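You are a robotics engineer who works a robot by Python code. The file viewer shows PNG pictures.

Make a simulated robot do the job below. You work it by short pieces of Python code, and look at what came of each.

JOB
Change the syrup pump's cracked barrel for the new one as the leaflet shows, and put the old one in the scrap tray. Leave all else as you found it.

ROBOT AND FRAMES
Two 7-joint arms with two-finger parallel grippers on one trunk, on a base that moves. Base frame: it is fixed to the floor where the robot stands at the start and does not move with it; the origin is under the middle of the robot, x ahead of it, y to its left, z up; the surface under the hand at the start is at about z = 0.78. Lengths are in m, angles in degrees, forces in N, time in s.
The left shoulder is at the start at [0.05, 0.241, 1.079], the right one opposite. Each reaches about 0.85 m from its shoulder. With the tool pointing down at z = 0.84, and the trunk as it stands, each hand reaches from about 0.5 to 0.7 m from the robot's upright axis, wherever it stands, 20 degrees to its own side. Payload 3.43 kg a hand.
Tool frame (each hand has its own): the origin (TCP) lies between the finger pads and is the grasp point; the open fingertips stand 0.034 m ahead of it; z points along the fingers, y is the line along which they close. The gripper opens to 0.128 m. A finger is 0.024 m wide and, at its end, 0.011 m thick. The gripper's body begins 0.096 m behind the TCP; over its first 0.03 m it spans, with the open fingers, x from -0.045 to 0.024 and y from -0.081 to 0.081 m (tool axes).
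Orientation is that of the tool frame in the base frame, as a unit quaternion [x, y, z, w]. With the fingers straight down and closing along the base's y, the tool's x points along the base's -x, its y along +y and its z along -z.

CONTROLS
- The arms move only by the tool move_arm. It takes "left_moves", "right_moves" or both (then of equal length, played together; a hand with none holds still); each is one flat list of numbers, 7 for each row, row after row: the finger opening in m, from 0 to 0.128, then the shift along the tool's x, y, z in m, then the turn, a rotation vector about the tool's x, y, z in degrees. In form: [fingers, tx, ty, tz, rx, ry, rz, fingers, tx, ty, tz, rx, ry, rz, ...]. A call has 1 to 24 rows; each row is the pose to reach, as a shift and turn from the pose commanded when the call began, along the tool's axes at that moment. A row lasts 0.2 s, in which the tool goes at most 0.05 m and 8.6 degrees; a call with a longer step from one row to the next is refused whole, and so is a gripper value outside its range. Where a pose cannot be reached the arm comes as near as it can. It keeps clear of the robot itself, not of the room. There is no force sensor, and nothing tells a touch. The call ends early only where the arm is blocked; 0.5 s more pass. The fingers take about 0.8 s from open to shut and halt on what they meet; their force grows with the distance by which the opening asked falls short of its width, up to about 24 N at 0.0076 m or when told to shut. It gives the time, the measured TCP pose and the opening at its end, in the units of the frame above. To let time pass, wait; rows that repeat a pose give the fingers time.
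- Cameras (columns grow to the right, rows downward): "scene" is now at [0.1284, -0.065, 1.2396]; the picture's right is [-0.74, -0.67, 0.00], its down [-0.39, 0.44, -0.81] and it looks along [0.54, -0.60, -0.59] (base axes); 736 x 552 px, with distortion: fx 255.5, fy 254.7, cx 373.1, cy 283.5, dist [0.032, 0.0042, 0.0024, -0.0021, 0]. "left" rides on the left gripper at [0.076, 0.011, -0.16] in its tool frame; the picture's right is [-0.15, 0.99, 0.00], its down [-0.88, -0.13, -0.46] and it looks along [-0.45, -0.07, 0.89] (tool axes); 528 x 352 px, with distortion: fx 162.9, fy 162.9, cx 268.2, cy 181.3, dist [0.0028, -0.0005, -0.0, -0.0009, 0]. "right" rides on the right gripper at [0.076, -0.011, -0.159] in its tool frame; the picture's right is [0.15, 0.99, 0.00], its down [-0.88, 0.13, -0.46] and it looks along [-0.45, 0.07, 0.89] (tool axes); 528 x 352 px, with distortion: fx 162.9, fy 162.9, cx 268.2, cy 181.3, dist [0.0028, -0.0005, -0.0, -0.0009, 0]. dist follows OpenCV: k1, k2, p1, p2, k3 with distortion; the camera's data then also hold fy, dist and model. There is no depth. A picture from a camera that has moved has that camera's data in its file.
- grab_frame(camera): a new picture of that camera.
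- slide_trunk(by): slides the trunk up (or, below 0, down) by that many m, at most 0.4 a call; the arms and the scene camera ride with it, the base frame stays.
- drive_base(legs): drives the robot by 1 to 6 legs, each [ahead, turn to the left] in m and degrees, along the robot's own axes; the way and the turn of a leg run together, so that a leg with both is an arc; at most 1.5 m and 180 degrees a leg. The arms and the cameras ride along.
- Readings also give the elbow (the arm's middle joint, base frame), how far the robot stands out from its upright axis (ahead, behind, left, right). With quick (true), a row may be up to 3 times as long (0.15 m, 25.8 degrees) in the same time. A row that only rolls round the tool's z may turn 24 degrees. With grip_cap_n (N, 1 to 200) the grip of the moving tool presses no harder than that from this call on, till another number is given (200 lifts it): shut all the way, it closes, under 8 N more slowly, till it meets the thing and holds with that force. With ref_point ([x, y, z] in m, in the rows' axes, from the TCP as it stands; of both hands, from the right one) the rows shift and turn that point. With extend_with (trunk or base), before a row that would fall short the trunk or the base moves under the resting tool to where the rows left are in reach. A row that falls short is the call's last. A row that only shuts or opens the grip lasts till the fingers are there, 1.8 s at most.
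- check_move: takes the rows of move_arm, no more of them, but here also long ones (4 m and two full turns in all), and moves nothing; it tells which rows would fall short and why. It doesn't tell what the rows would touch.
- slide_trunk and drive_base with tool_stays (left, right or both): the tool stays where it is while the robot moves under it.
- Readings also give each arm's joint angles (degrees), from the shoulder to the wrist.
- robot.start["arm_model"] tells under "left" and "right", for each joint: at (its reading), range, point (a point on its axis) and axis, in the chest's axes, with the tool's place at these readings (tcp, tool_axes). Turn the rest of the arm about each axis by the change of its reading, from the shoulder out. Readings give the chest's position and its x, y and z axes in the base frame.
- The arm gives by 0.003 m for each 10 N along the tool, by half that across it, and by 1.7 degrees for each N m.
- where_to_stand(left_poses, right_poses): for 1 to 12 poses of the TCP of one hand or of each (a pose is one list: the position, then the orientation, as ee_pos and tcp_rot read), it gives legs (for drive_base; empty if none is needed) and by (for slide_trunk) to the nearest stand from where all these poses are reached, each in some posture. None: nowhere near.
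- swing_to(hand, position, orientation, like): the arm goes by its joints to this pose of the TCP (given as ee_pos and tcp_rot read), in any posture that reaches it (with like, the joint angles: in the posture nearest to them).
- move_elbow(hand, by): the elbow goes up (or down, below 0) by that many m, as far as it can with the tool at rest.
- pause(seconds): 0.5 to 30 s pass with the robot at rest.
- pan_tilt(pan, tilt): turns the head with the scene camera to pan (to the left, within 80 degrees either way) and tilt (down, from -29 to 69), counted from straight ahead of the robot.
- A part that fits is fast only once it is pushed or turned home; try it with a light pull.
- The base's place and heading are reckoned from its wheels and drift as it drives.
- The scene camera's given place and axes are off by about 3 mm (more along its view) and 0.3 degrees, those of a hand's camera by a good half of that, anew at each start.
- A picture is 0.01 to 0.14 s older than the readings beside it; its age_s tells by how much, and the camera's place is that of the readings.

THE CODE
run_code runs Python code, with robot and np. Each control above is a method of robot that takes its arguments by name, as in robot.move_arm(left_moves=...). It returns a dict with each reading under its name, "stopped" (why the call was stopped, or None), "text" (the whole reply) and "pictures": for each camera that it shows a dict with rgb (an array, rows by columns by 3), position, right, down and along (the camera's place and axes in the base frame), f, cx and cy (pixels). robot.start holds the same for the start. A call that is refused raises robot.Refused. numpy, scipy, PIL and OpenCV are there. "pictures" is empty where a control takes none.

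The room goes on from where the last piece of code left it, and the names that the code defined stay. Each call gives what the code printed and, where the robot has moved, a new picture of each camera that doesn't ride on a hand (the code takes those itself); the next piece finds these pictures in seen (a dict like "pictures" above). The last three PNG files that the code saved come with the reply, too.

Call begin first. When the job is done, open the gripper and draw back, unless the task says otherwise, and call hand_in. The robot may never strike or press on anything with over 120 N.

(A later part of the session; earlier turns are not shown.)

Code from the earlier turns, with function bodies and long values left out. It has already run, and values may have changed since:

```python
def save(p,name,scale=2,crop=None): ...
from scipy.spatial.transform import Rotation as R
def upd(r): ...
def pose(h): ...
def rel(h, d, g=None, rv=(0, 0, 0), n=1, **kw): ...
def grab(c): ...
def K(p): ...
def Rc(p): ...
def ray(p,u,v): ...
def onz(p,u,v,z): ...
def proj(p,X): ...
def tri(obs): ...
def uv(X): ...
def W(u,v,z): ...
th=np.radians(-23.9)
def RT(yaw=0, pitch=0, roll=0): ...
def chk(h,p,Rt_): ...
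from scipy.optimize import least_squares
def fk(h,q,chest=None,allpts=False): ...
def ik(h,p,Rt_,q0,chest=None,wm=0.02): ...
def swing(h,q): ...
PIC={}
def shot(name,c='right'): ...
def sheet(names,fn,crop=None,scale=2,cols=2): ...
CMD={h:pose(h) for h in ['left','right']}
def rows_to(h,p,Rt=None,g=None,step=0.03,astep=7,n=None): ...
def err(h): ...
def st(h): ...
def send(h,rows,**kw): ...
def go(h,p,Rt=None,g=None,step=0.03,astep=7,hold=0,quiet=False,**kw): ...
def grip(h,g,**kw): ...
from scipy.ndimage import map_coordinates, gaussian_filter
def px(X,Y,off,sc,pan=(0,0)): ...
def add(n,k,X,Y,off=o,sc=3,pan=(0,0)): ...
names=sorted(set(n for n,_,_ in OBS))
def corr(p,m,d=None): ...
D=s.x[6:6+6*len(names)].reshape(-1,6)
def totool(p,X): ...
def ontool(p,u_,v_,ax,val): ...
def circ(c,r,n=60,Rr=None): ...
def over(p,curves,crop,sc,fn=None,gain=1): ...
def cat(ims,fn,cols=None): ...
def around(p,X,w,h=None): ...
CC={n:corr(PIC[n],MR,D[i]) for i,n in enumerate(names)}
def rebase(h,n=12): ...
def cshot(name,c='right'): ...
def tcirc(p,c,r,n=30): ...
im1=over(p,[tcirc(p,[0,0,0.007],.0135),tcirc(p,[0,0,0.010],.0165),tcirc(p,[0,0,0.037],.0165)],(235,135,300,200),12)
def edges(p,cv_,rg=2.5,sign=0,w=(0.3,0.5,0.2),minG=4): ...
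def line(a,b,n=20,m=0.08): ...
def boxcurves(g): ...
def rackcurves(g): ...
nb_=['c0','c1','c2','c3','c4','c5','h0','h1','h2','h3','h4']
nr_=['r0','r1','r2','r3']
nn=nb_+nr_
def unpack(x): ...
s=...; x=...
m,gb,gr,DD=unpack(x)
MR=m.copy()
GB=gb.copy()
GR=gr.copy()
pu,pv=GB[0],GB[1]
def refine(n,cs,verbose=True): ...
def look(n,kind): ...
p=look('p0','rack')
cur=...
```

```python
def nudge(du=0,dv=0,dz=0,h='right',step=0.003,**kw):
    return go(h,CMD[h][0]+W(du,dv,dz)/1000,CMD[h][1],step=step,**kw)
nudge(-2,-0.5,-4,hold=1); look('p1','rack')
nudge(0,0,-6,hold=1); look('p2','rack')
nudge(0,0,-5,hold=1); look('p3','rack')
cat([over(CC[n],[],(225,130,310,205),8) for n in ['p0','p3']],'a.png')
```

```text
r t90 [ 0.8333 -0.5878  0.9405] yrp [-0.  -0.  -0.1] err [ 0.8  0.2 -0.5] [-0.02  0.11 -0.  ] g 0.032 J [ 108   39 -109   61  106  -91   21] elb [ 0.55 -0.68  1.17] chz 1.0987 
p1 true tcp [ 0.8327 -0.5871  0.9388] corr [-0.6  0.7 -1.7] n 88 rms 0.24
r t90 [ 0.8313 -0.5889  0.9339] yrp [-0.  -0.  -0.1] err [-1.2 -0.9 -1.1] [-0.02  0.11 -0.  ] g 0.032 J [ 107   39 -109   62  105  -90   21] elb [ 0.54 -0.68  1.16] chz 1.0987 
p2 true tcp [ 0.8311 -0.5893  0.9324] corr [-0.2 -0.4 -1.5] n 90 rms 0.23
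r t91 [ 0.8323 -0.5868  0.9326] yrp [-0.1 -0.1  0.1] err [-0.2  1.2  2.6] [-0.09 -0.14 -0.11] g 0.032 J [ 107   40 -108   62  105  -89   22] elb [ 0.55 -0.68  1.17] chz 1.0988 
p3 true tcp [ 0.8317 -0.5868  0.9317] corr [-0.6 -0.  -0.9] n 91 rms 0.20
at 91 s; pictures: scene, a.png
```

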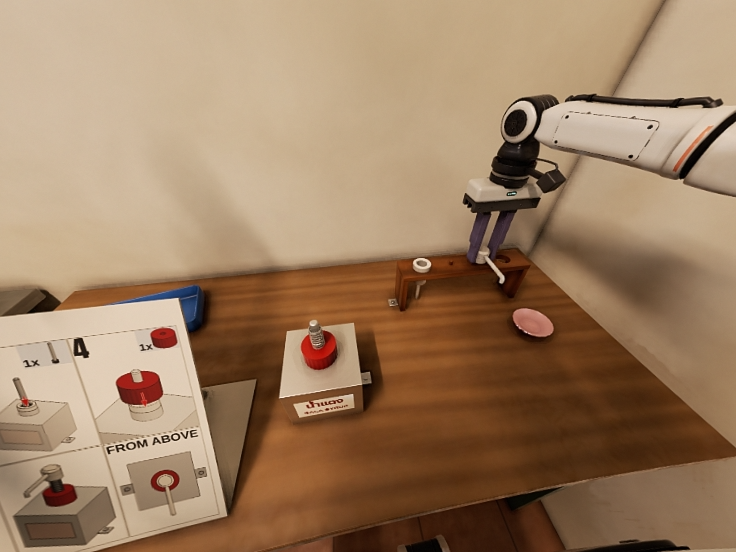

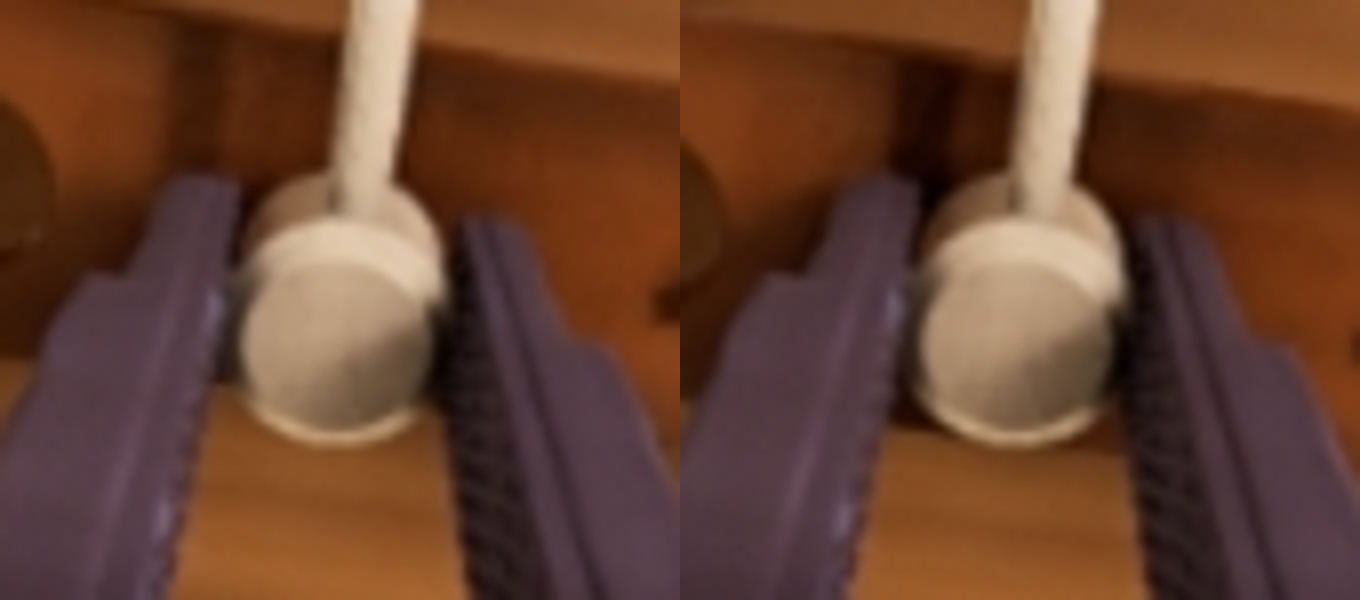

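```python
nudge(2.5,0.5,2,hold=2); look('p4','rack')
nudge(0,0,-2,hold=2); look('p5','rack')
nudge(0,0,-2,hold=2); look('p6','rack')
```

```text
r t92 [ 0.8346 -0.5877  0.9322] yrp [-0.1 -0.  -0.2] err [-0.4 -0.2  0.2] [-0.05  0.22 -0.11] g 0.032 J [ 107   39 -108   61  105  -90   21] elb [ 0.55 -0.68  1.16] chz 1.0987 
p4 true tcp [ 0.8342 -0.5886  0.9319] corr [-0.4 -0.9 -0.3] n 90 rms 0.21
r t93 [ 0.8355 -0.5876  0.9285] yrp [-0.1 -0.1 -0.1] err [ 0.5 -0.1 -1.5] [-0.14  0.09 -0.11] g 0.032 J [ 106   39 -108   61  105  -90   21] elb [ 0.55 -0.68  1.17] chz 1.0987 
p5 true tcp [ 0.8348 -0.5871  0.9276] corr [-0.7  0.5 -0.9] n 91 rms 0.20
r t94 [ 0.8355 -0.5869  0.9278] yrp [-0.1 -0.1 -0.1] err [ 0.5  0.6 -0.2] [-0.14  0.09 -0.11] g 0.032 J [ 106   39 -108   61  105  -89   21] elb [ 0.55 -0.68  1.16] chz 1.0987 
p6 true tcp [ 0.8342 -0.5866  0.9269] corr [-1.3  0.4 -0.9] n 92 rms 0.21
at 94 s; pictures: scene
```

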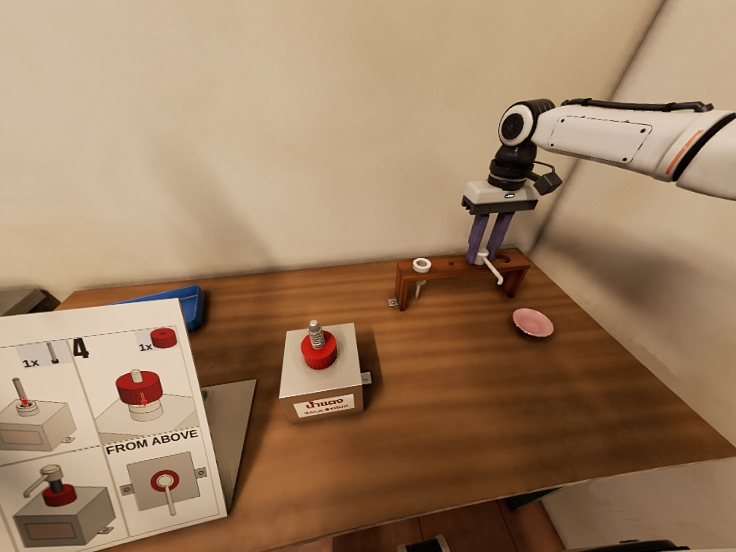

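```python
nudge(0,0,-2,hold=2); look('p7','rack')
grip('right',0.05); look('p8','rack')
nudge(0,0,50,step=0.015); look('p9','rack')
cat([over(CC[n],[],(225,120,310,205),6) for n in ['p7','p8','p9']],'a.png')
```

```text
r t94 [ 0.8365 -0.5874  0.9256] yrp [-0.1 -0.1 -0.1] err [ 1.5  0.1 -0.4] [-0.14  0.09 -0.11] g 0.032 J [ 106   39 -108   61  105  -89   21] elb [ 0.55 -0.68  1.16] chz 1.0987 
p7 true tcp [ 0.8355 -0.5869  0.925 ] corr [-1.   0.5 -0.6] n 87 rms 0.20
r t95 [ 0.8365 -0.5874  0.9256] yrp [-0.1 -0.1 -0.1] err [ 1.5  0.1 -0.4] [-0.14  0.09 -0.11] g 0.0504 J [ 106   39 -108   61  105  -89   21] elb [ 0.55 -0.68  1.16] chz 1.0987 
p8 true tcp [ 0.8355 -0.5869  0.9249] corr [-1.   0.5 -0.7] n 91 rms 0.21
r t96 [ 0.8352 -0.5864  0.9748] yrp [-0.1 -0.1 -0.1] err [ 0.2  1.1 -1.2] [-0.14  0.09 -0.11] g 0.0504 J [ 110   38 -106   58  105  -95   20] elb [ 0.55 -0.67  1.18] chz 1.0987 
p9 true tcp [ 0.8347 -0.5866  0.9743] corr [-0.5 -0.2 -0.5] n 95 rms 0.16
at 96 s; pictures: scene, a.png
```

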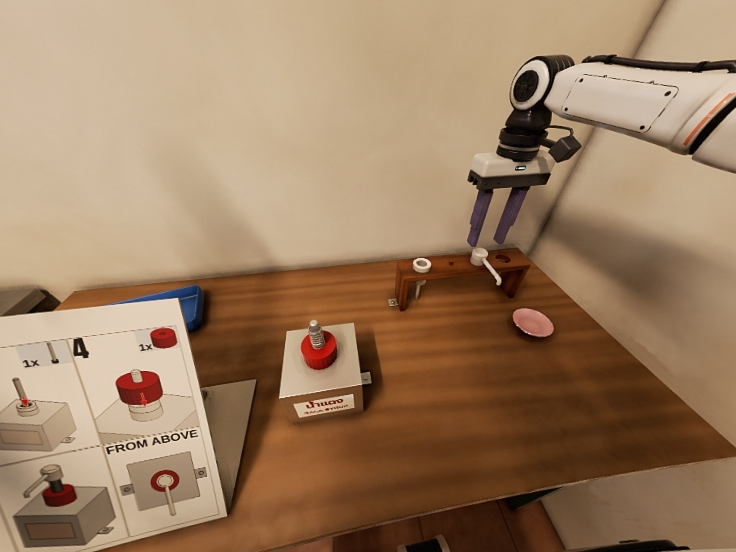

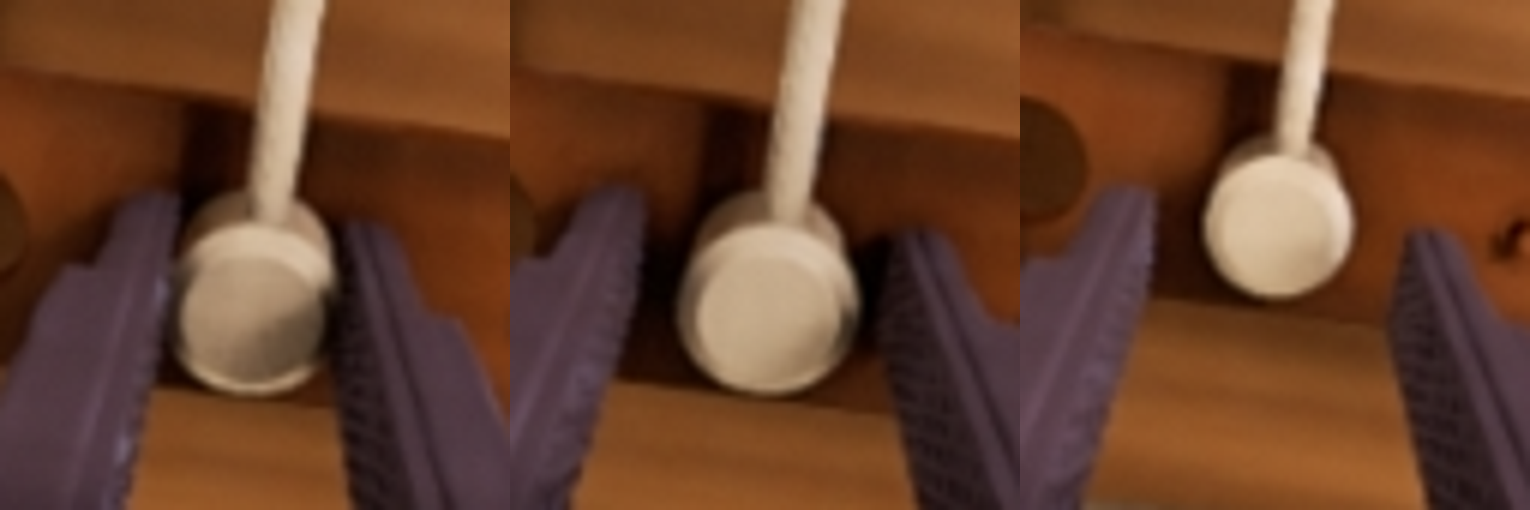

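```python
go('right',W(.76,-.45,1.04),RT(20),g=0.08)
go('right',W(.63,-.30,1.03),RT(60,20))
go('right',W(.635,-.275,0.985),RT(75,45),hold=1); look('d0','box')
go('right',W(.635,-.275,1.03),RT(60,20))
go('right',W(pu,pv,1.02),RT(0),hold=1); look('d1','box')
cur=[circ(W(pu,pv,.912),.0265,30),circ(W(pu,pv,.912),.01,20),circ(W(pu,pv,.953),.01,20),circ(W(pu,pv,.97),.006,20)]
cat([over(CC[n],cur,around(CC[n],W(pu,pv,.935),60,80),12) for n in ['d0','d1']],'a.png')
```

```text
r t98 [ 0.7595 -0.451   1.0395] yrp [20.1 -0.3  0.1] err [-0.5 -1.  -0.5] [-0.28 -0.23  0.12] g 0.0805 J [ 118   33 -101   79  112  -99   26] elb [ 0.54 -0.65  1.22] chz 1.0978 
r t100 [ 0.6299 -0.2996  1.0299] yrp [59.8 -0.3 19.7] err [-0.1  0.4 -0.1] [-0.39 -0.17 -0.21] g 0.0805 J [118  36 -90 117 110 -76  24] elb [ 0.54 -0.66  1.22] chz 1.096 
r t101 [ 0.6353 -0.2749  0.9847] yrp [74.9 -0.1 45. ] err [ 0.3  0.1 -0.3] [-0.02 -0.11 -0.12] g 0.0805 J [100  51 -89 128  97 -48   5] elb [ 0.51 -0.73  1.14] chz 1.0959 
d0 true tcp [ 0.6343 -0.2744  0.9851] corr [-1.   0.5  0.4] n 72 rms 0.18
r t103 [ 0.6349 -0.274   1.0309] yrp [59.8  0.1 20.1] err [-0.1  1.   0.9] [ 0.19  0.05 -0.24] g 0.0805 J [117  31 -90 114 108 -75  26] elb [ 0.54 -0.64  1.22] chz 1.0999 
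r t105 [ 0.6451 -0.222   1.0198] yrp [ 0.1 -0.1  0. ] err [-0.3  0.9 -0.2] [-0.11 -0.02  0.13] g 0.0805 J [ 123    6 -101   87  124  -86   77] elb [ 0.56 -0.51  1.27] chz 1.0961 
d1 true tcp [ 0.6449 -0.2214  1.0195] corr [-0.1  0.6 -0.3] n 78 rms 0.17
at 105 s; pictures: scene, a.png
```

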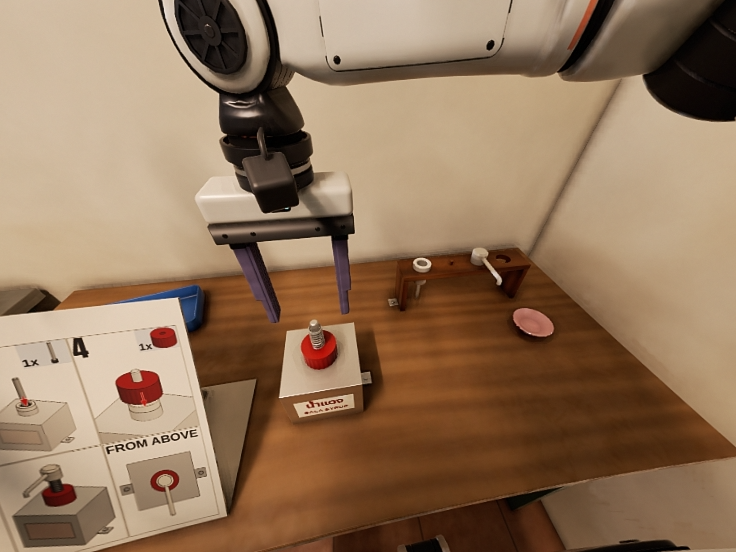

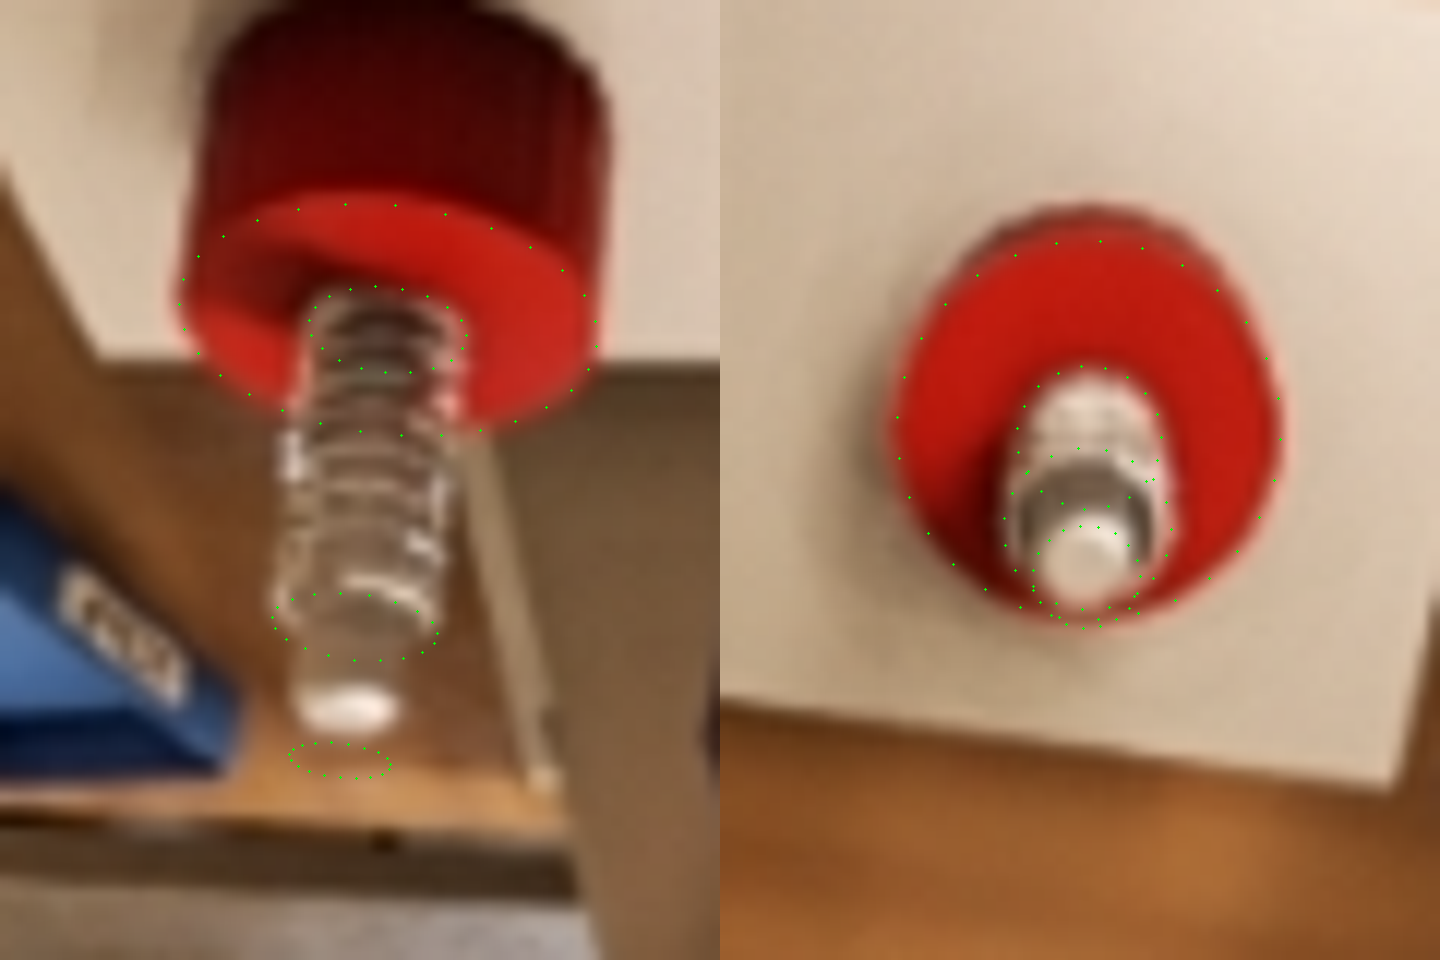

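```python
def servo(target,kind,name='sv',tol=0.6,n=4,tolz=1.2,gain=0.8):
    for i in range(n):
        p=look(name,kind); e=uv(np.array(target)-p['tp'])*1000
        if np.hypot(e[0],e[1])<tol and abs(e[2])<tolz: break
        if i<n-1: nudge(*(e*gain),hold=2,quiet=True)
    return p
go('right',W(pu,pv,0.961),RT(0),g=0.045,step=0.015,hold=1)
servo(W(pu,pv,0.959),'box','e0')
grip('right',0.0,grip_cap_n=10); p=look('e1','box')
nudge(0,0,20,step=0.005); shot('e2s','scene');look('e2','box')
cat([over(CC[n],[],(235,120,300,200),8) for n in ['e0','e1','e2']],'a.png')
over(PIC['e2s'],[],(280,270,360,380),8,'b.png')
```

```text
r t106 [ 0.6456 -0.2217  0.9584] yrp [ 0.1 -0.1 -0.1] err [ 0.2  1.2 -2.6] [-0.14  0.09  0.13] g 0.0452 J [ 118    6 -104   92  118  -80   80] elb [ 0.58 -0.51  1.24] chz 1.0962 
e0 true tcp [ 0.6464 -0.2211  0.9584] corr [ 0.8  0.5 -0. ] n 68 rms 0.18
e0 true tcp [ 0.6435 -0.2233  0.9609] corr [-0.3 -0.  -0.4] n 67 rms 0.16
e0 true tcp [ 0.6471 -0.2237  0.9586] corr [ 0.1  0.9 -0.2] n 66 rms 0.18
e0 true tcp [ 0.6442 -0.2225  0.9593] corr [-1.4  0.   0. ] n 67 rms 0.18
r t110 [ 0.6445 -0.2239  0.9594] yrp [ 0.1 -0.1  0. ] err [-0.2 -0.7 -0.9] [-0.11 -0.02  0.13] g 0.02 J [ 119    6 -105   92  119  -79   80] elb [ 0.58 -0.51  1.25] chz 1.0964 
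e1 true tcp [ 0.6439 -0.2248  0.9594] corr [-0.5 -0.9  0. ] n 67 rms 0.17
r t112 [ 0.6442 -0.2231  0.9811] yrp [0.1 0.  0.1] err [-0.4  0.1  0.8] [ 0.02 -0.11  0.13] g 0.0201 J [ 120    6 -103   91  120  -82   79] elb [ 0.57 -0.51  1.25] chz 1.0964 
e2 true tcp [ 0.6441 -0.2226  0.981 ] corr [-0.1  0.5 -0.1] n 66 rms 0.17
at 112 s; pictures: scene, a.png, b.png
```

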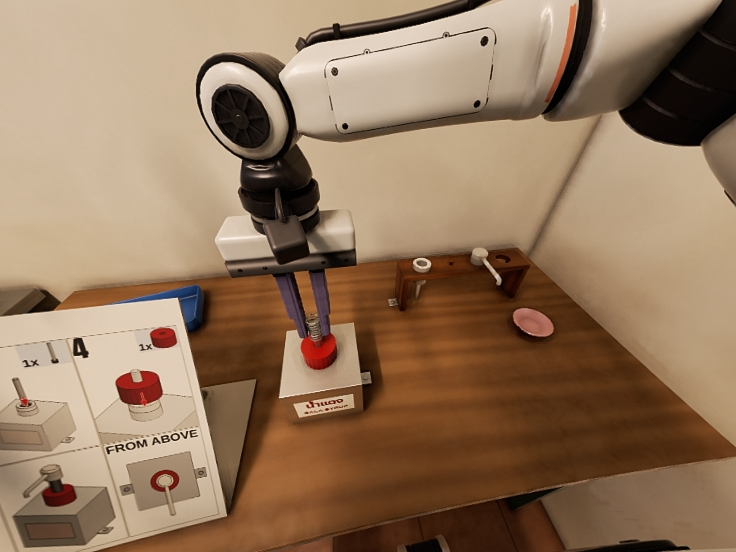

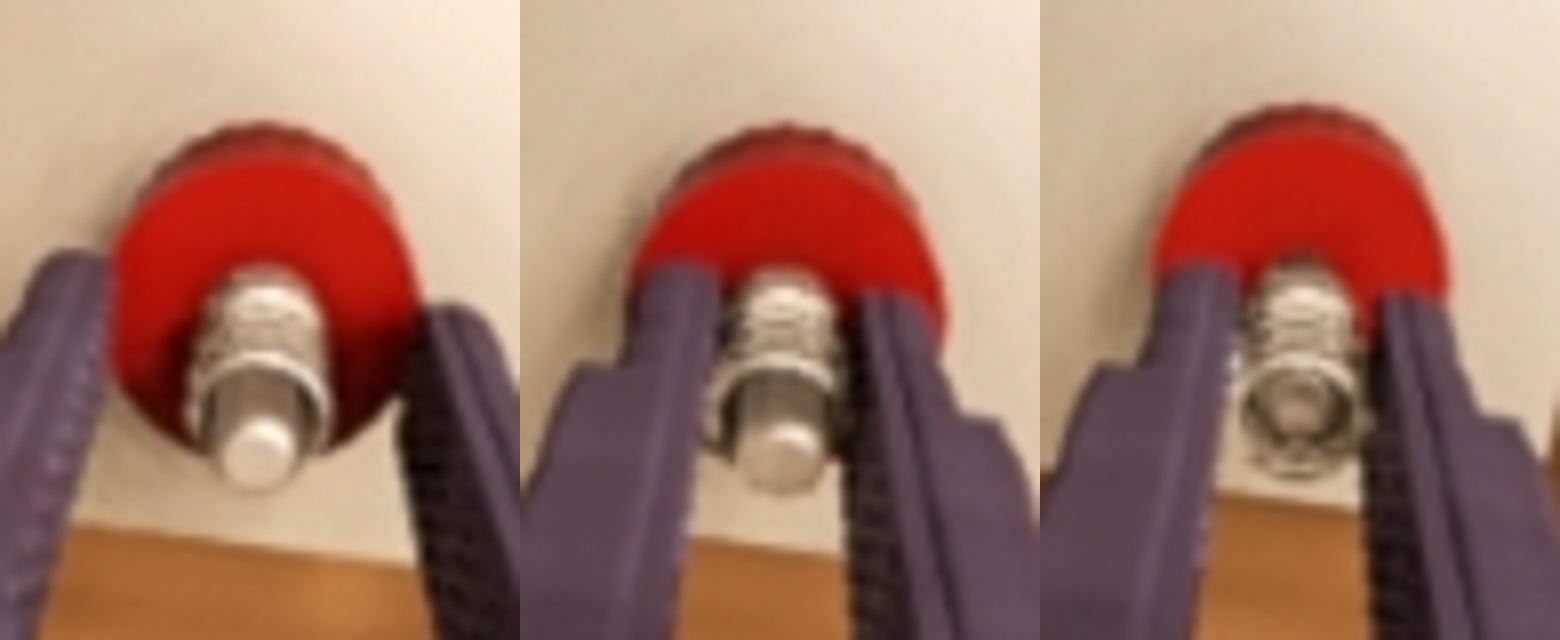

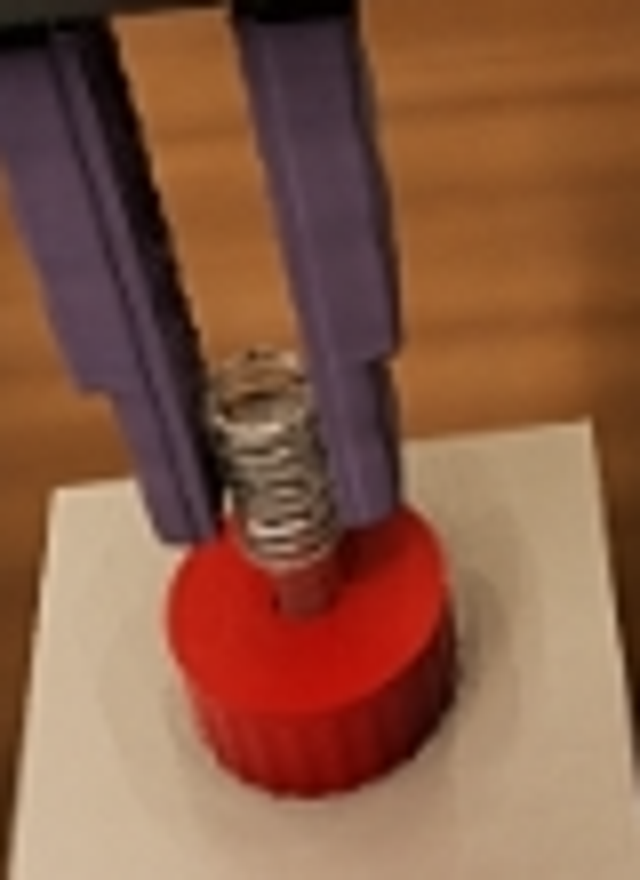

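```python
go('right',W(pu-0.001,pv,1.04),RT(0),step=0.01); look('e3','box')
go('right',W(.835,-.5222,1.0),RT(0))
go('right',W(.835,-.5222,0.955),RT(0),step=0.015,hold=2)
p=look('f0','rack')
cur=[circ(W(.8362,-.5225,z),.0045,16) for z in (.89,.90)]
cat([over(p,cur,(235,120,300,200),10),over(p,[tcirc(p,[-0.0013,-0.0005,0.0484],.0103),tcirc(p,[-0.0013,-0.0005,0.0084],.0103)],(235,120,300,200),10)],'a.png')
```

```text
r t113 [ 0.6431 -0.2252  1.0389] yrp [ 0.1 -0.1  0. ] err [-1.3 -2.3 -1.1] [-0.11 -0.02  0.13] g 0.0201 J [125   6 -99  85 125 -89  76] elb [ 0.56 -0.51  1.27] chz 1.0964 
e3 true tcp [ 0.6446 -0.2246  1.0389] corr [1.6 0.5 0. ] n 65 rms 0.23
r t116 [ 0.8324 -0.5233  0.9988] yrp [-0.2  0.2 -0.3] err [-2.6 -1.1 -1.2] [ 0.18  0.27 -0.23] g 0.0 J [ 113   31 -108   59  110  -95   26] elb [ 0.56 -0.64  1.2 ] chz 1.0963 
r t117 [ 0.8328 -0.5215  0.9544] yrp [-0.2  0.  -0. ] err [-2.2  0.7 -0.6] [ 0.    0.   -0.23] g 0.0 J [ 110   32 -111   63  110  -90   28] elb [ 0.56 -0.65  1.19] chz 1.0964 
f0 true tcp [ 0.8329 -0.5211  0.9535] corr [ 0.1  0.4 -0.9] n 98 rms 0.16
at 117 s; pictures: scene, a.png
```

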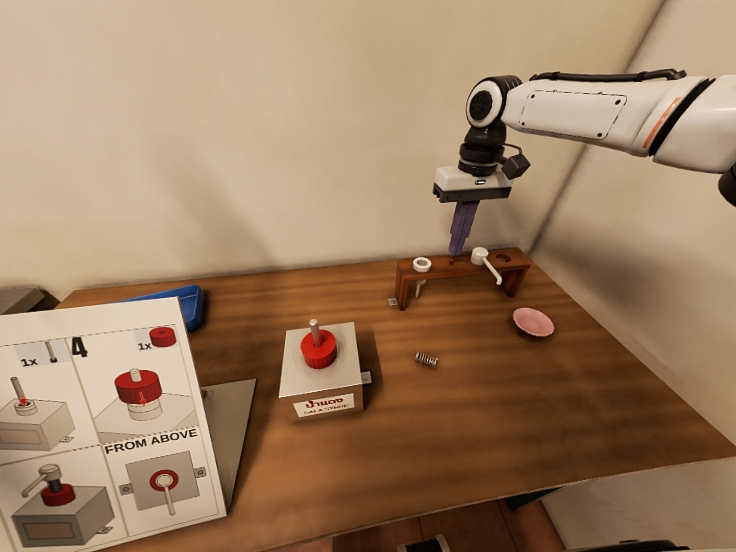

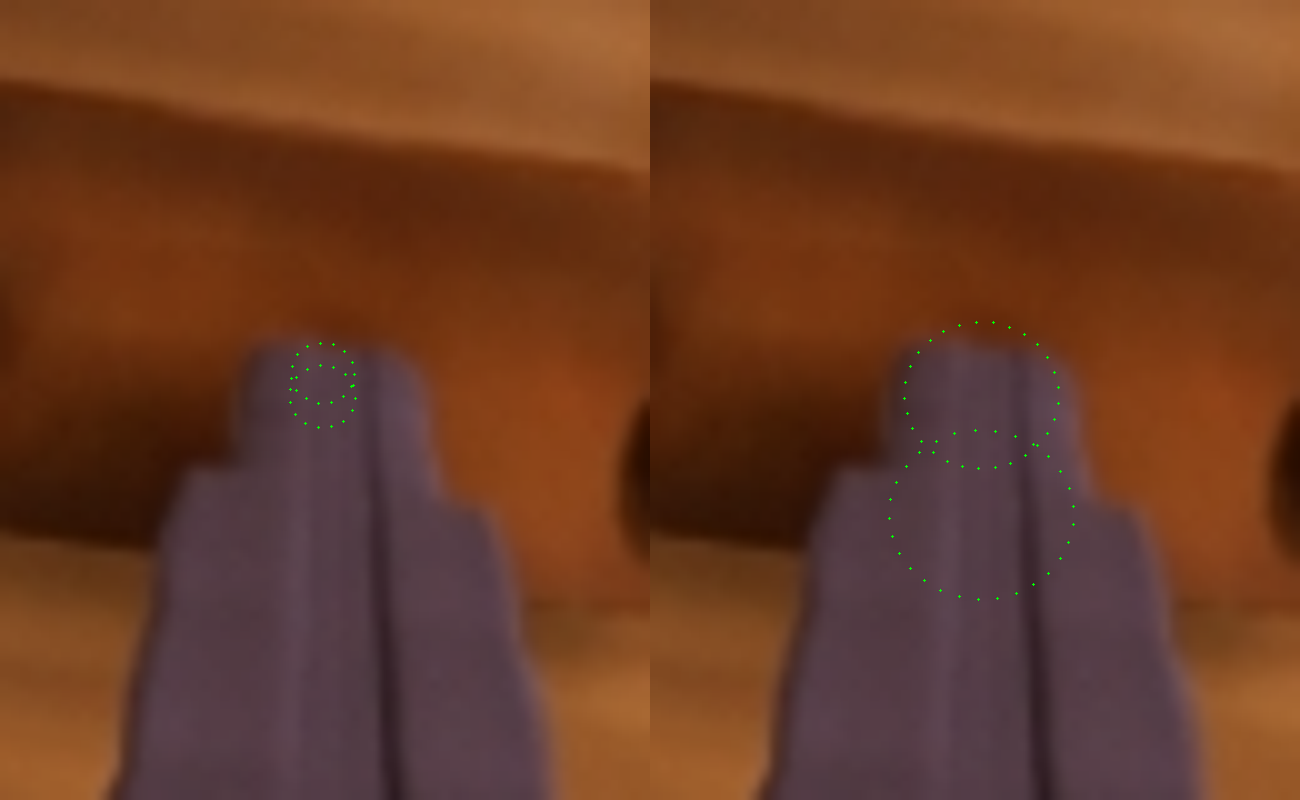

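```python
a=shot('g0s','scene'); upd(robot.pause(seconds=1.0)); b=shot('g1s','scene')
cat([over(CC[n],[],(235,120,300,200),8) for n in ['e2','e3']],'a.png')
cat([over(x_,[],(400,340,455,380),10) for x_ in [seen['scene'],a,b]],'b.png')
print(uv(onz(b,426,360,0.79)))
```

```text
[ 0.659  -0.4217  0.79  ]
at 118 s; pictures: scene, a.png, b.png
```

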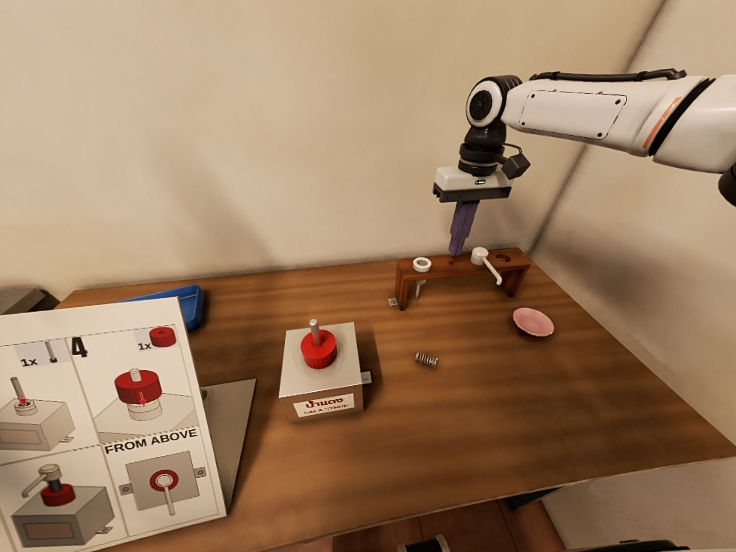

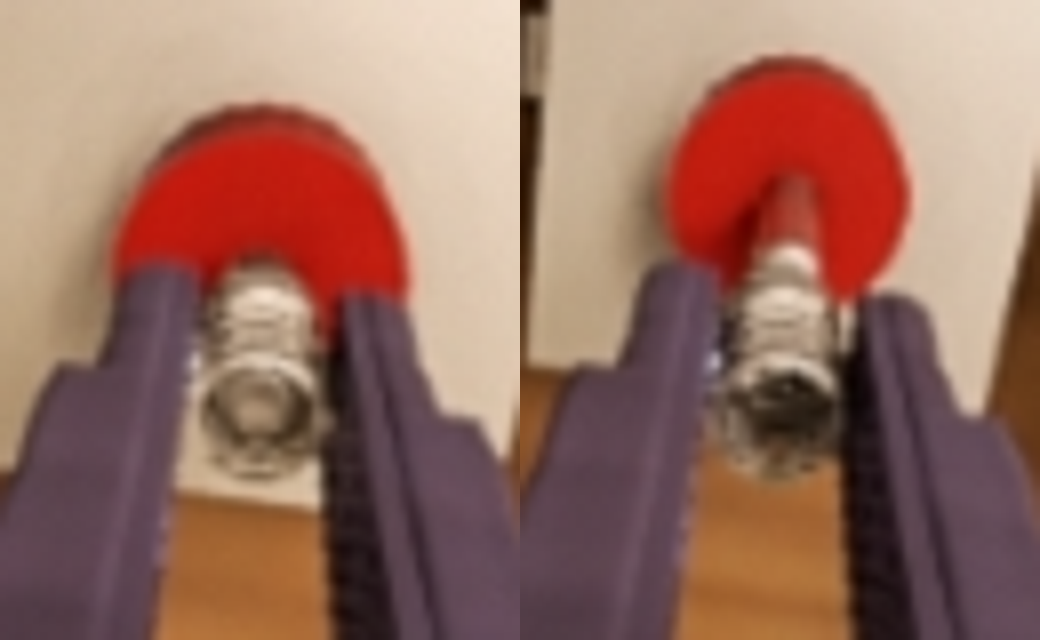

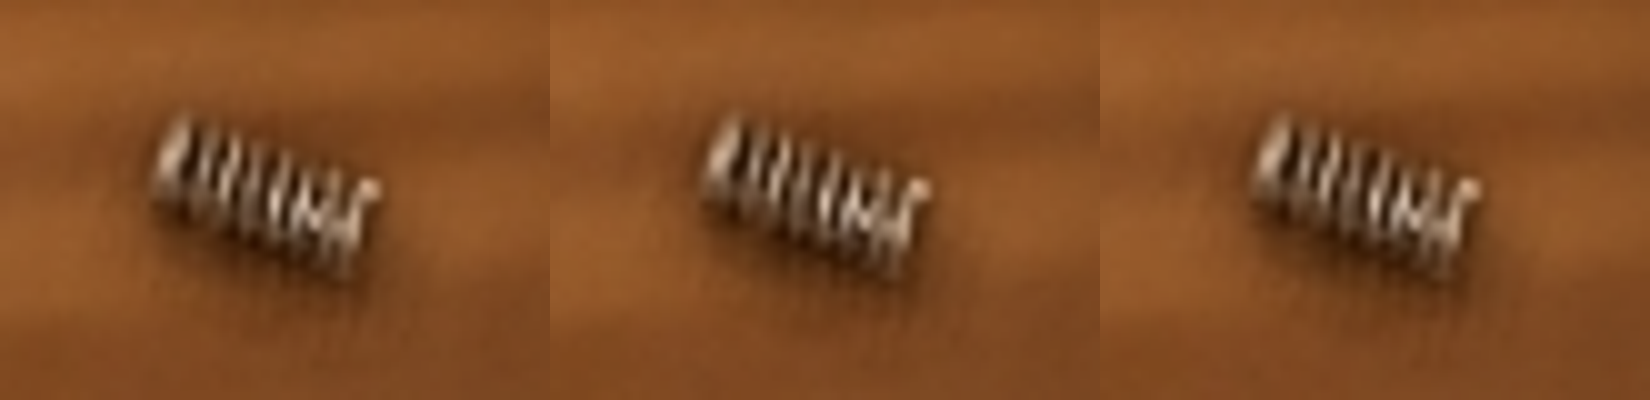

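```python
go('right',W(.80,-.47,1.03),RT(0),g=0.08,grip_cap_n=200)
go('right',W(pu,pv,1.02),RT(0))
go('right',W(pu,pv,0.921),RT(0),step=0.015,hold=2)
def boxFB(): return boxcurves(GB)
servo(W(pu,pv,0.920),'box','k0',tol=1.0,n=3)
grip('right',0.0); p=look('k1','box'); shot('k1s','scene')
for i in range(3):
    nudge(0,0,2,hold=1); look('k2','box')
shot('k2s','scene')
cat([over(PIC[n],[],(280,290,360,390),8) for n in ['k1s','k2s']],'a.png')
cat([over(CC[n],[],(220,115,315,215),7) for n in ['k1','k2']],'b.png')
```

```text
r t119 [ 0.8003 -0.4694  1.0295] yrp [-0.2  0.1 -0.1] err [ 0.3  0.6 -0.5] [ 0.09  0.14 -0.23] g 0.0796 J [ 118   30 -108   68  114  -96   37] elb [ 0.55 -0.63  1.22] chz 1.0986 
r t122 [ 0.6448 -0.2239  1.0194] yrp [-0.3 -0.2  0. ] err [-0.6 -1.  -0.6] [-0.22 -0.05 -0.34] g 0.0796 J [ 123    6 -100   87  123  -86   78] elb [ 0.56 -0.51  1.26] chz 1.098 
r t124 [ 0.6446 -0.2231  0.9204] yrp [-0.2 -0.  -0.1] err [-0.7 -0.2 -0.6] [-0.02  0.11 -0.23] g 0.0796 J [ 115    6 -107   94  115  -76   82] elb [ 0.59 -0.51  1.23] chz 1.0979 
k0 true tcp [ 0.6451 -0.2237  0.9201] corr [ 0.5 -0.6 -0.3] n 62 rms 0.14
r t125 [ 0.6453 -0.2215  0.9197] yrp [-0.2  0.2 -0. ] err [-0.1  1.4 -1.3] [ 0.22  0.05 -0.23] g 0.0531 J [ 115    6 -107   94  115  -75   82] elb [ 0.58 -0.51  1.22] chz 1.0979 
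k1 true tcp [ 0.6441 -0.2221  0.9185] corr [-1.2 -0.6 -1.2] n 65 rms 0.22
r t126 [ 0.6453 -0.2215  0.9197] yrp [-0.2  0.2 -0. ] err [-0.1  1.4 -3.3] [ 0.22  0.05 -0.23] g 0.0531 J [ 115    6 -107   94  115  -75   82] elb [ 0.58 -0.51  1.22] chz 1.0978 
k2 true tcp [ 0.6441 -0.2221  0.9186] corr [-1.2 -0.6 -1.1] n 65 rms 0.23
r t126 [ 0.6452 -0.2214  0.9197] yrp [-0.2  0.2 -0. ] err [-0.2  1.5 -5.3] [ 0.22  0.05 -0.23] g 0.0531 J [ 115    6 -107   94  115  -76   82] elb [ 0.58 -0.51  1.22] chz 1.0978 
k2 true tcp [ 0.6441 -0.222   0.9185] corr [-1.2 -0.6 -1.2] n 66 rms 0.24
r t127 [ 0.6453 -0.2215  0.9197] yrp [-0.2  0.2 -0.2] err [-0.1  1.4 -7.3] [ 0.2   0.16 -0.23] g 0.0531 J [ 115    6 -107   94  115  -76   82] elb [ 0.58 -0.51  1.22] chz 1.0976 
k2 true tcp [ 0.6441 -0.222   0.9186] corr [-1.2 -0.6 -1.1] n 66 rms 0.23
at 127 s; pictures: scene, a.png, b.png
```

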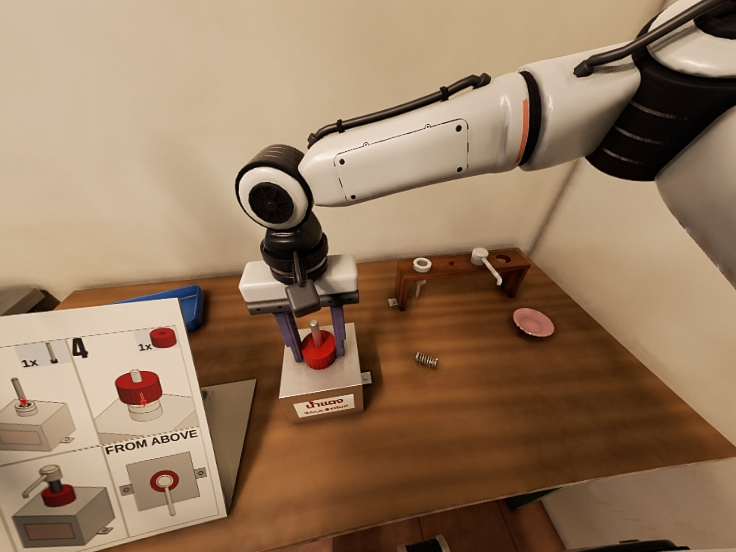

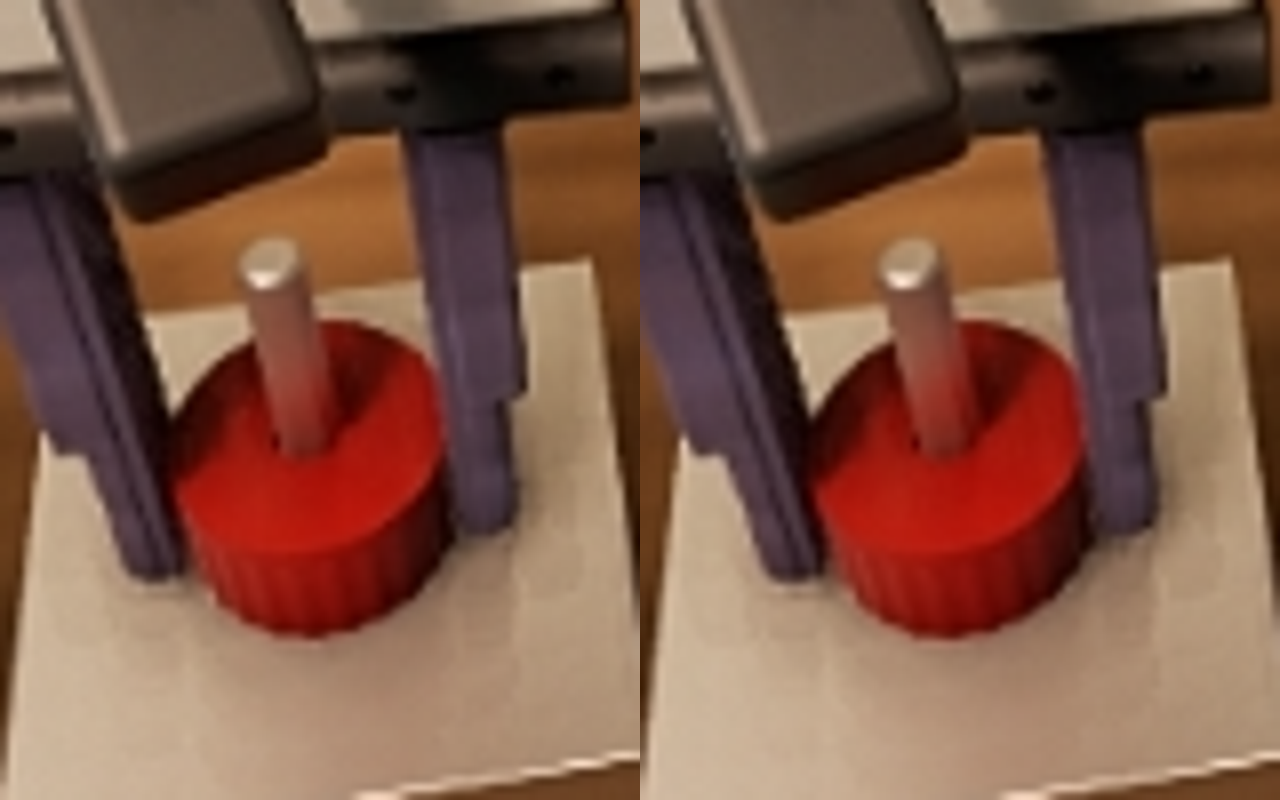

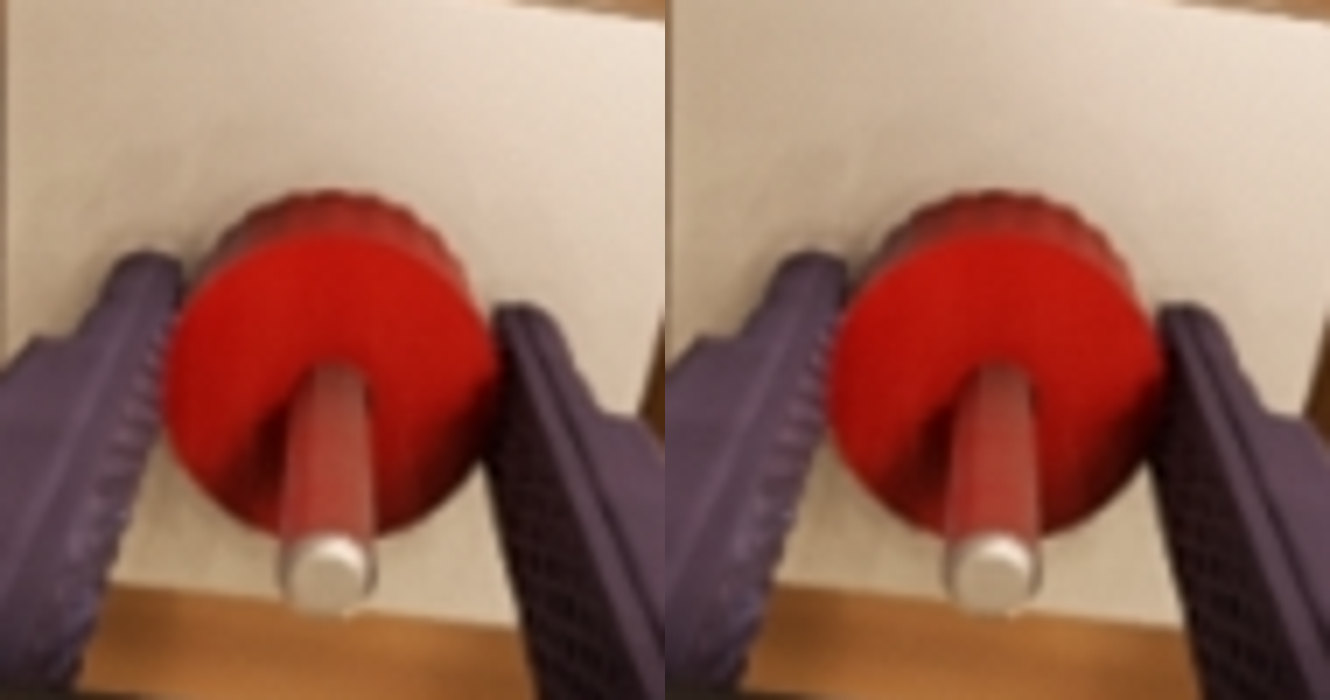

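```python
nudge(0,0,-6,hold=1)
KP=CMD['right'][0].copy()
ims=[over(look('t0','box'),[],(235,130,300,170),12,gain=1.4)]; sc=[over(shot('t0s','scene'),[],(295,320,345,375),10,gain=1.5)]
for i,y in enumerate([4,8,14]):
    go('right',KP,RT(y),astep=2,hold=1); ims.append(over(look('t%d'%(i+1),'box'),[],(235,130,300,170),12,gain=1.4)); sc.append(over(shot('t%ds'%(i+1),'scene'),[],(295,320,345,375),10,gain=1.5))
cat(ims,'a.png',2);cat(sc,'b.png',2)
```

```text
r t127 [ 0.6452 -0.2214  0.9197] yrp [-0.2  0.2 -0.2] err [-0.2  1.5 -1.3] [ 0.2   0.16 -0.23] g 0.0531 J [ 115    6 -107   94  115  -76   82] elb [ 0.59 -0.51  1.22] chz 1.0983 
t0 true tcp [ 0.6441 -0.2219  0.9185] corr [-1.2 -0.5 -1.2] n 66 rms 0.23
r t128 [ 0.6453 -0.2215  0.9197] yrp [ 3.4  0.1 -0.1] err [-0.1  1.4 -1.3] [ 0.08  0.14 -0.61] g 0.0531 J [ 115    6 -107   94  115  -75   78] elb [ 0.59 -0.51  1.22] chz 1.0967 
t1 true tcp [ 0.6453 -0.2228  0.9194] corr [ 0.1 -1.3 -0.3] n 65 rms 0.17
r t129 [ 0.6453 -0.2215  0.9197] yrp [ 7.3  0.2 -0.1] err [-0.1  1.4 -1.3] [ 0.19  0.17 -0.65] g 0.0531 J [ 115    6 -106   94  115  -76   74] elb [ 0.59 -0.51  1.22] chz 1.0967 
t2 true tcp [ 0.6451 -0.2218  0.9195] corr [-0.2 -0.3 -0.2] n 64 rms 0.18
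r t130 [ 0.6453 -0.2216  0.9198] yrp [13.7  0.2 -0.1] err [-0.1  1.3 -1.2] [ 0.18  0.18 -0.31] g 0.0531 J [ 114    6 -106   94  114  -77   68] elb [ 0.59 -0.51  1.22] chz 1.0967 
t3 true tcp [ 0.6443 -0.2221  0.9198] corr [-1.  -0.5 -0. ] n 67 rms 0.19
at 130 s; pictures: scene, a.png, b.png
```

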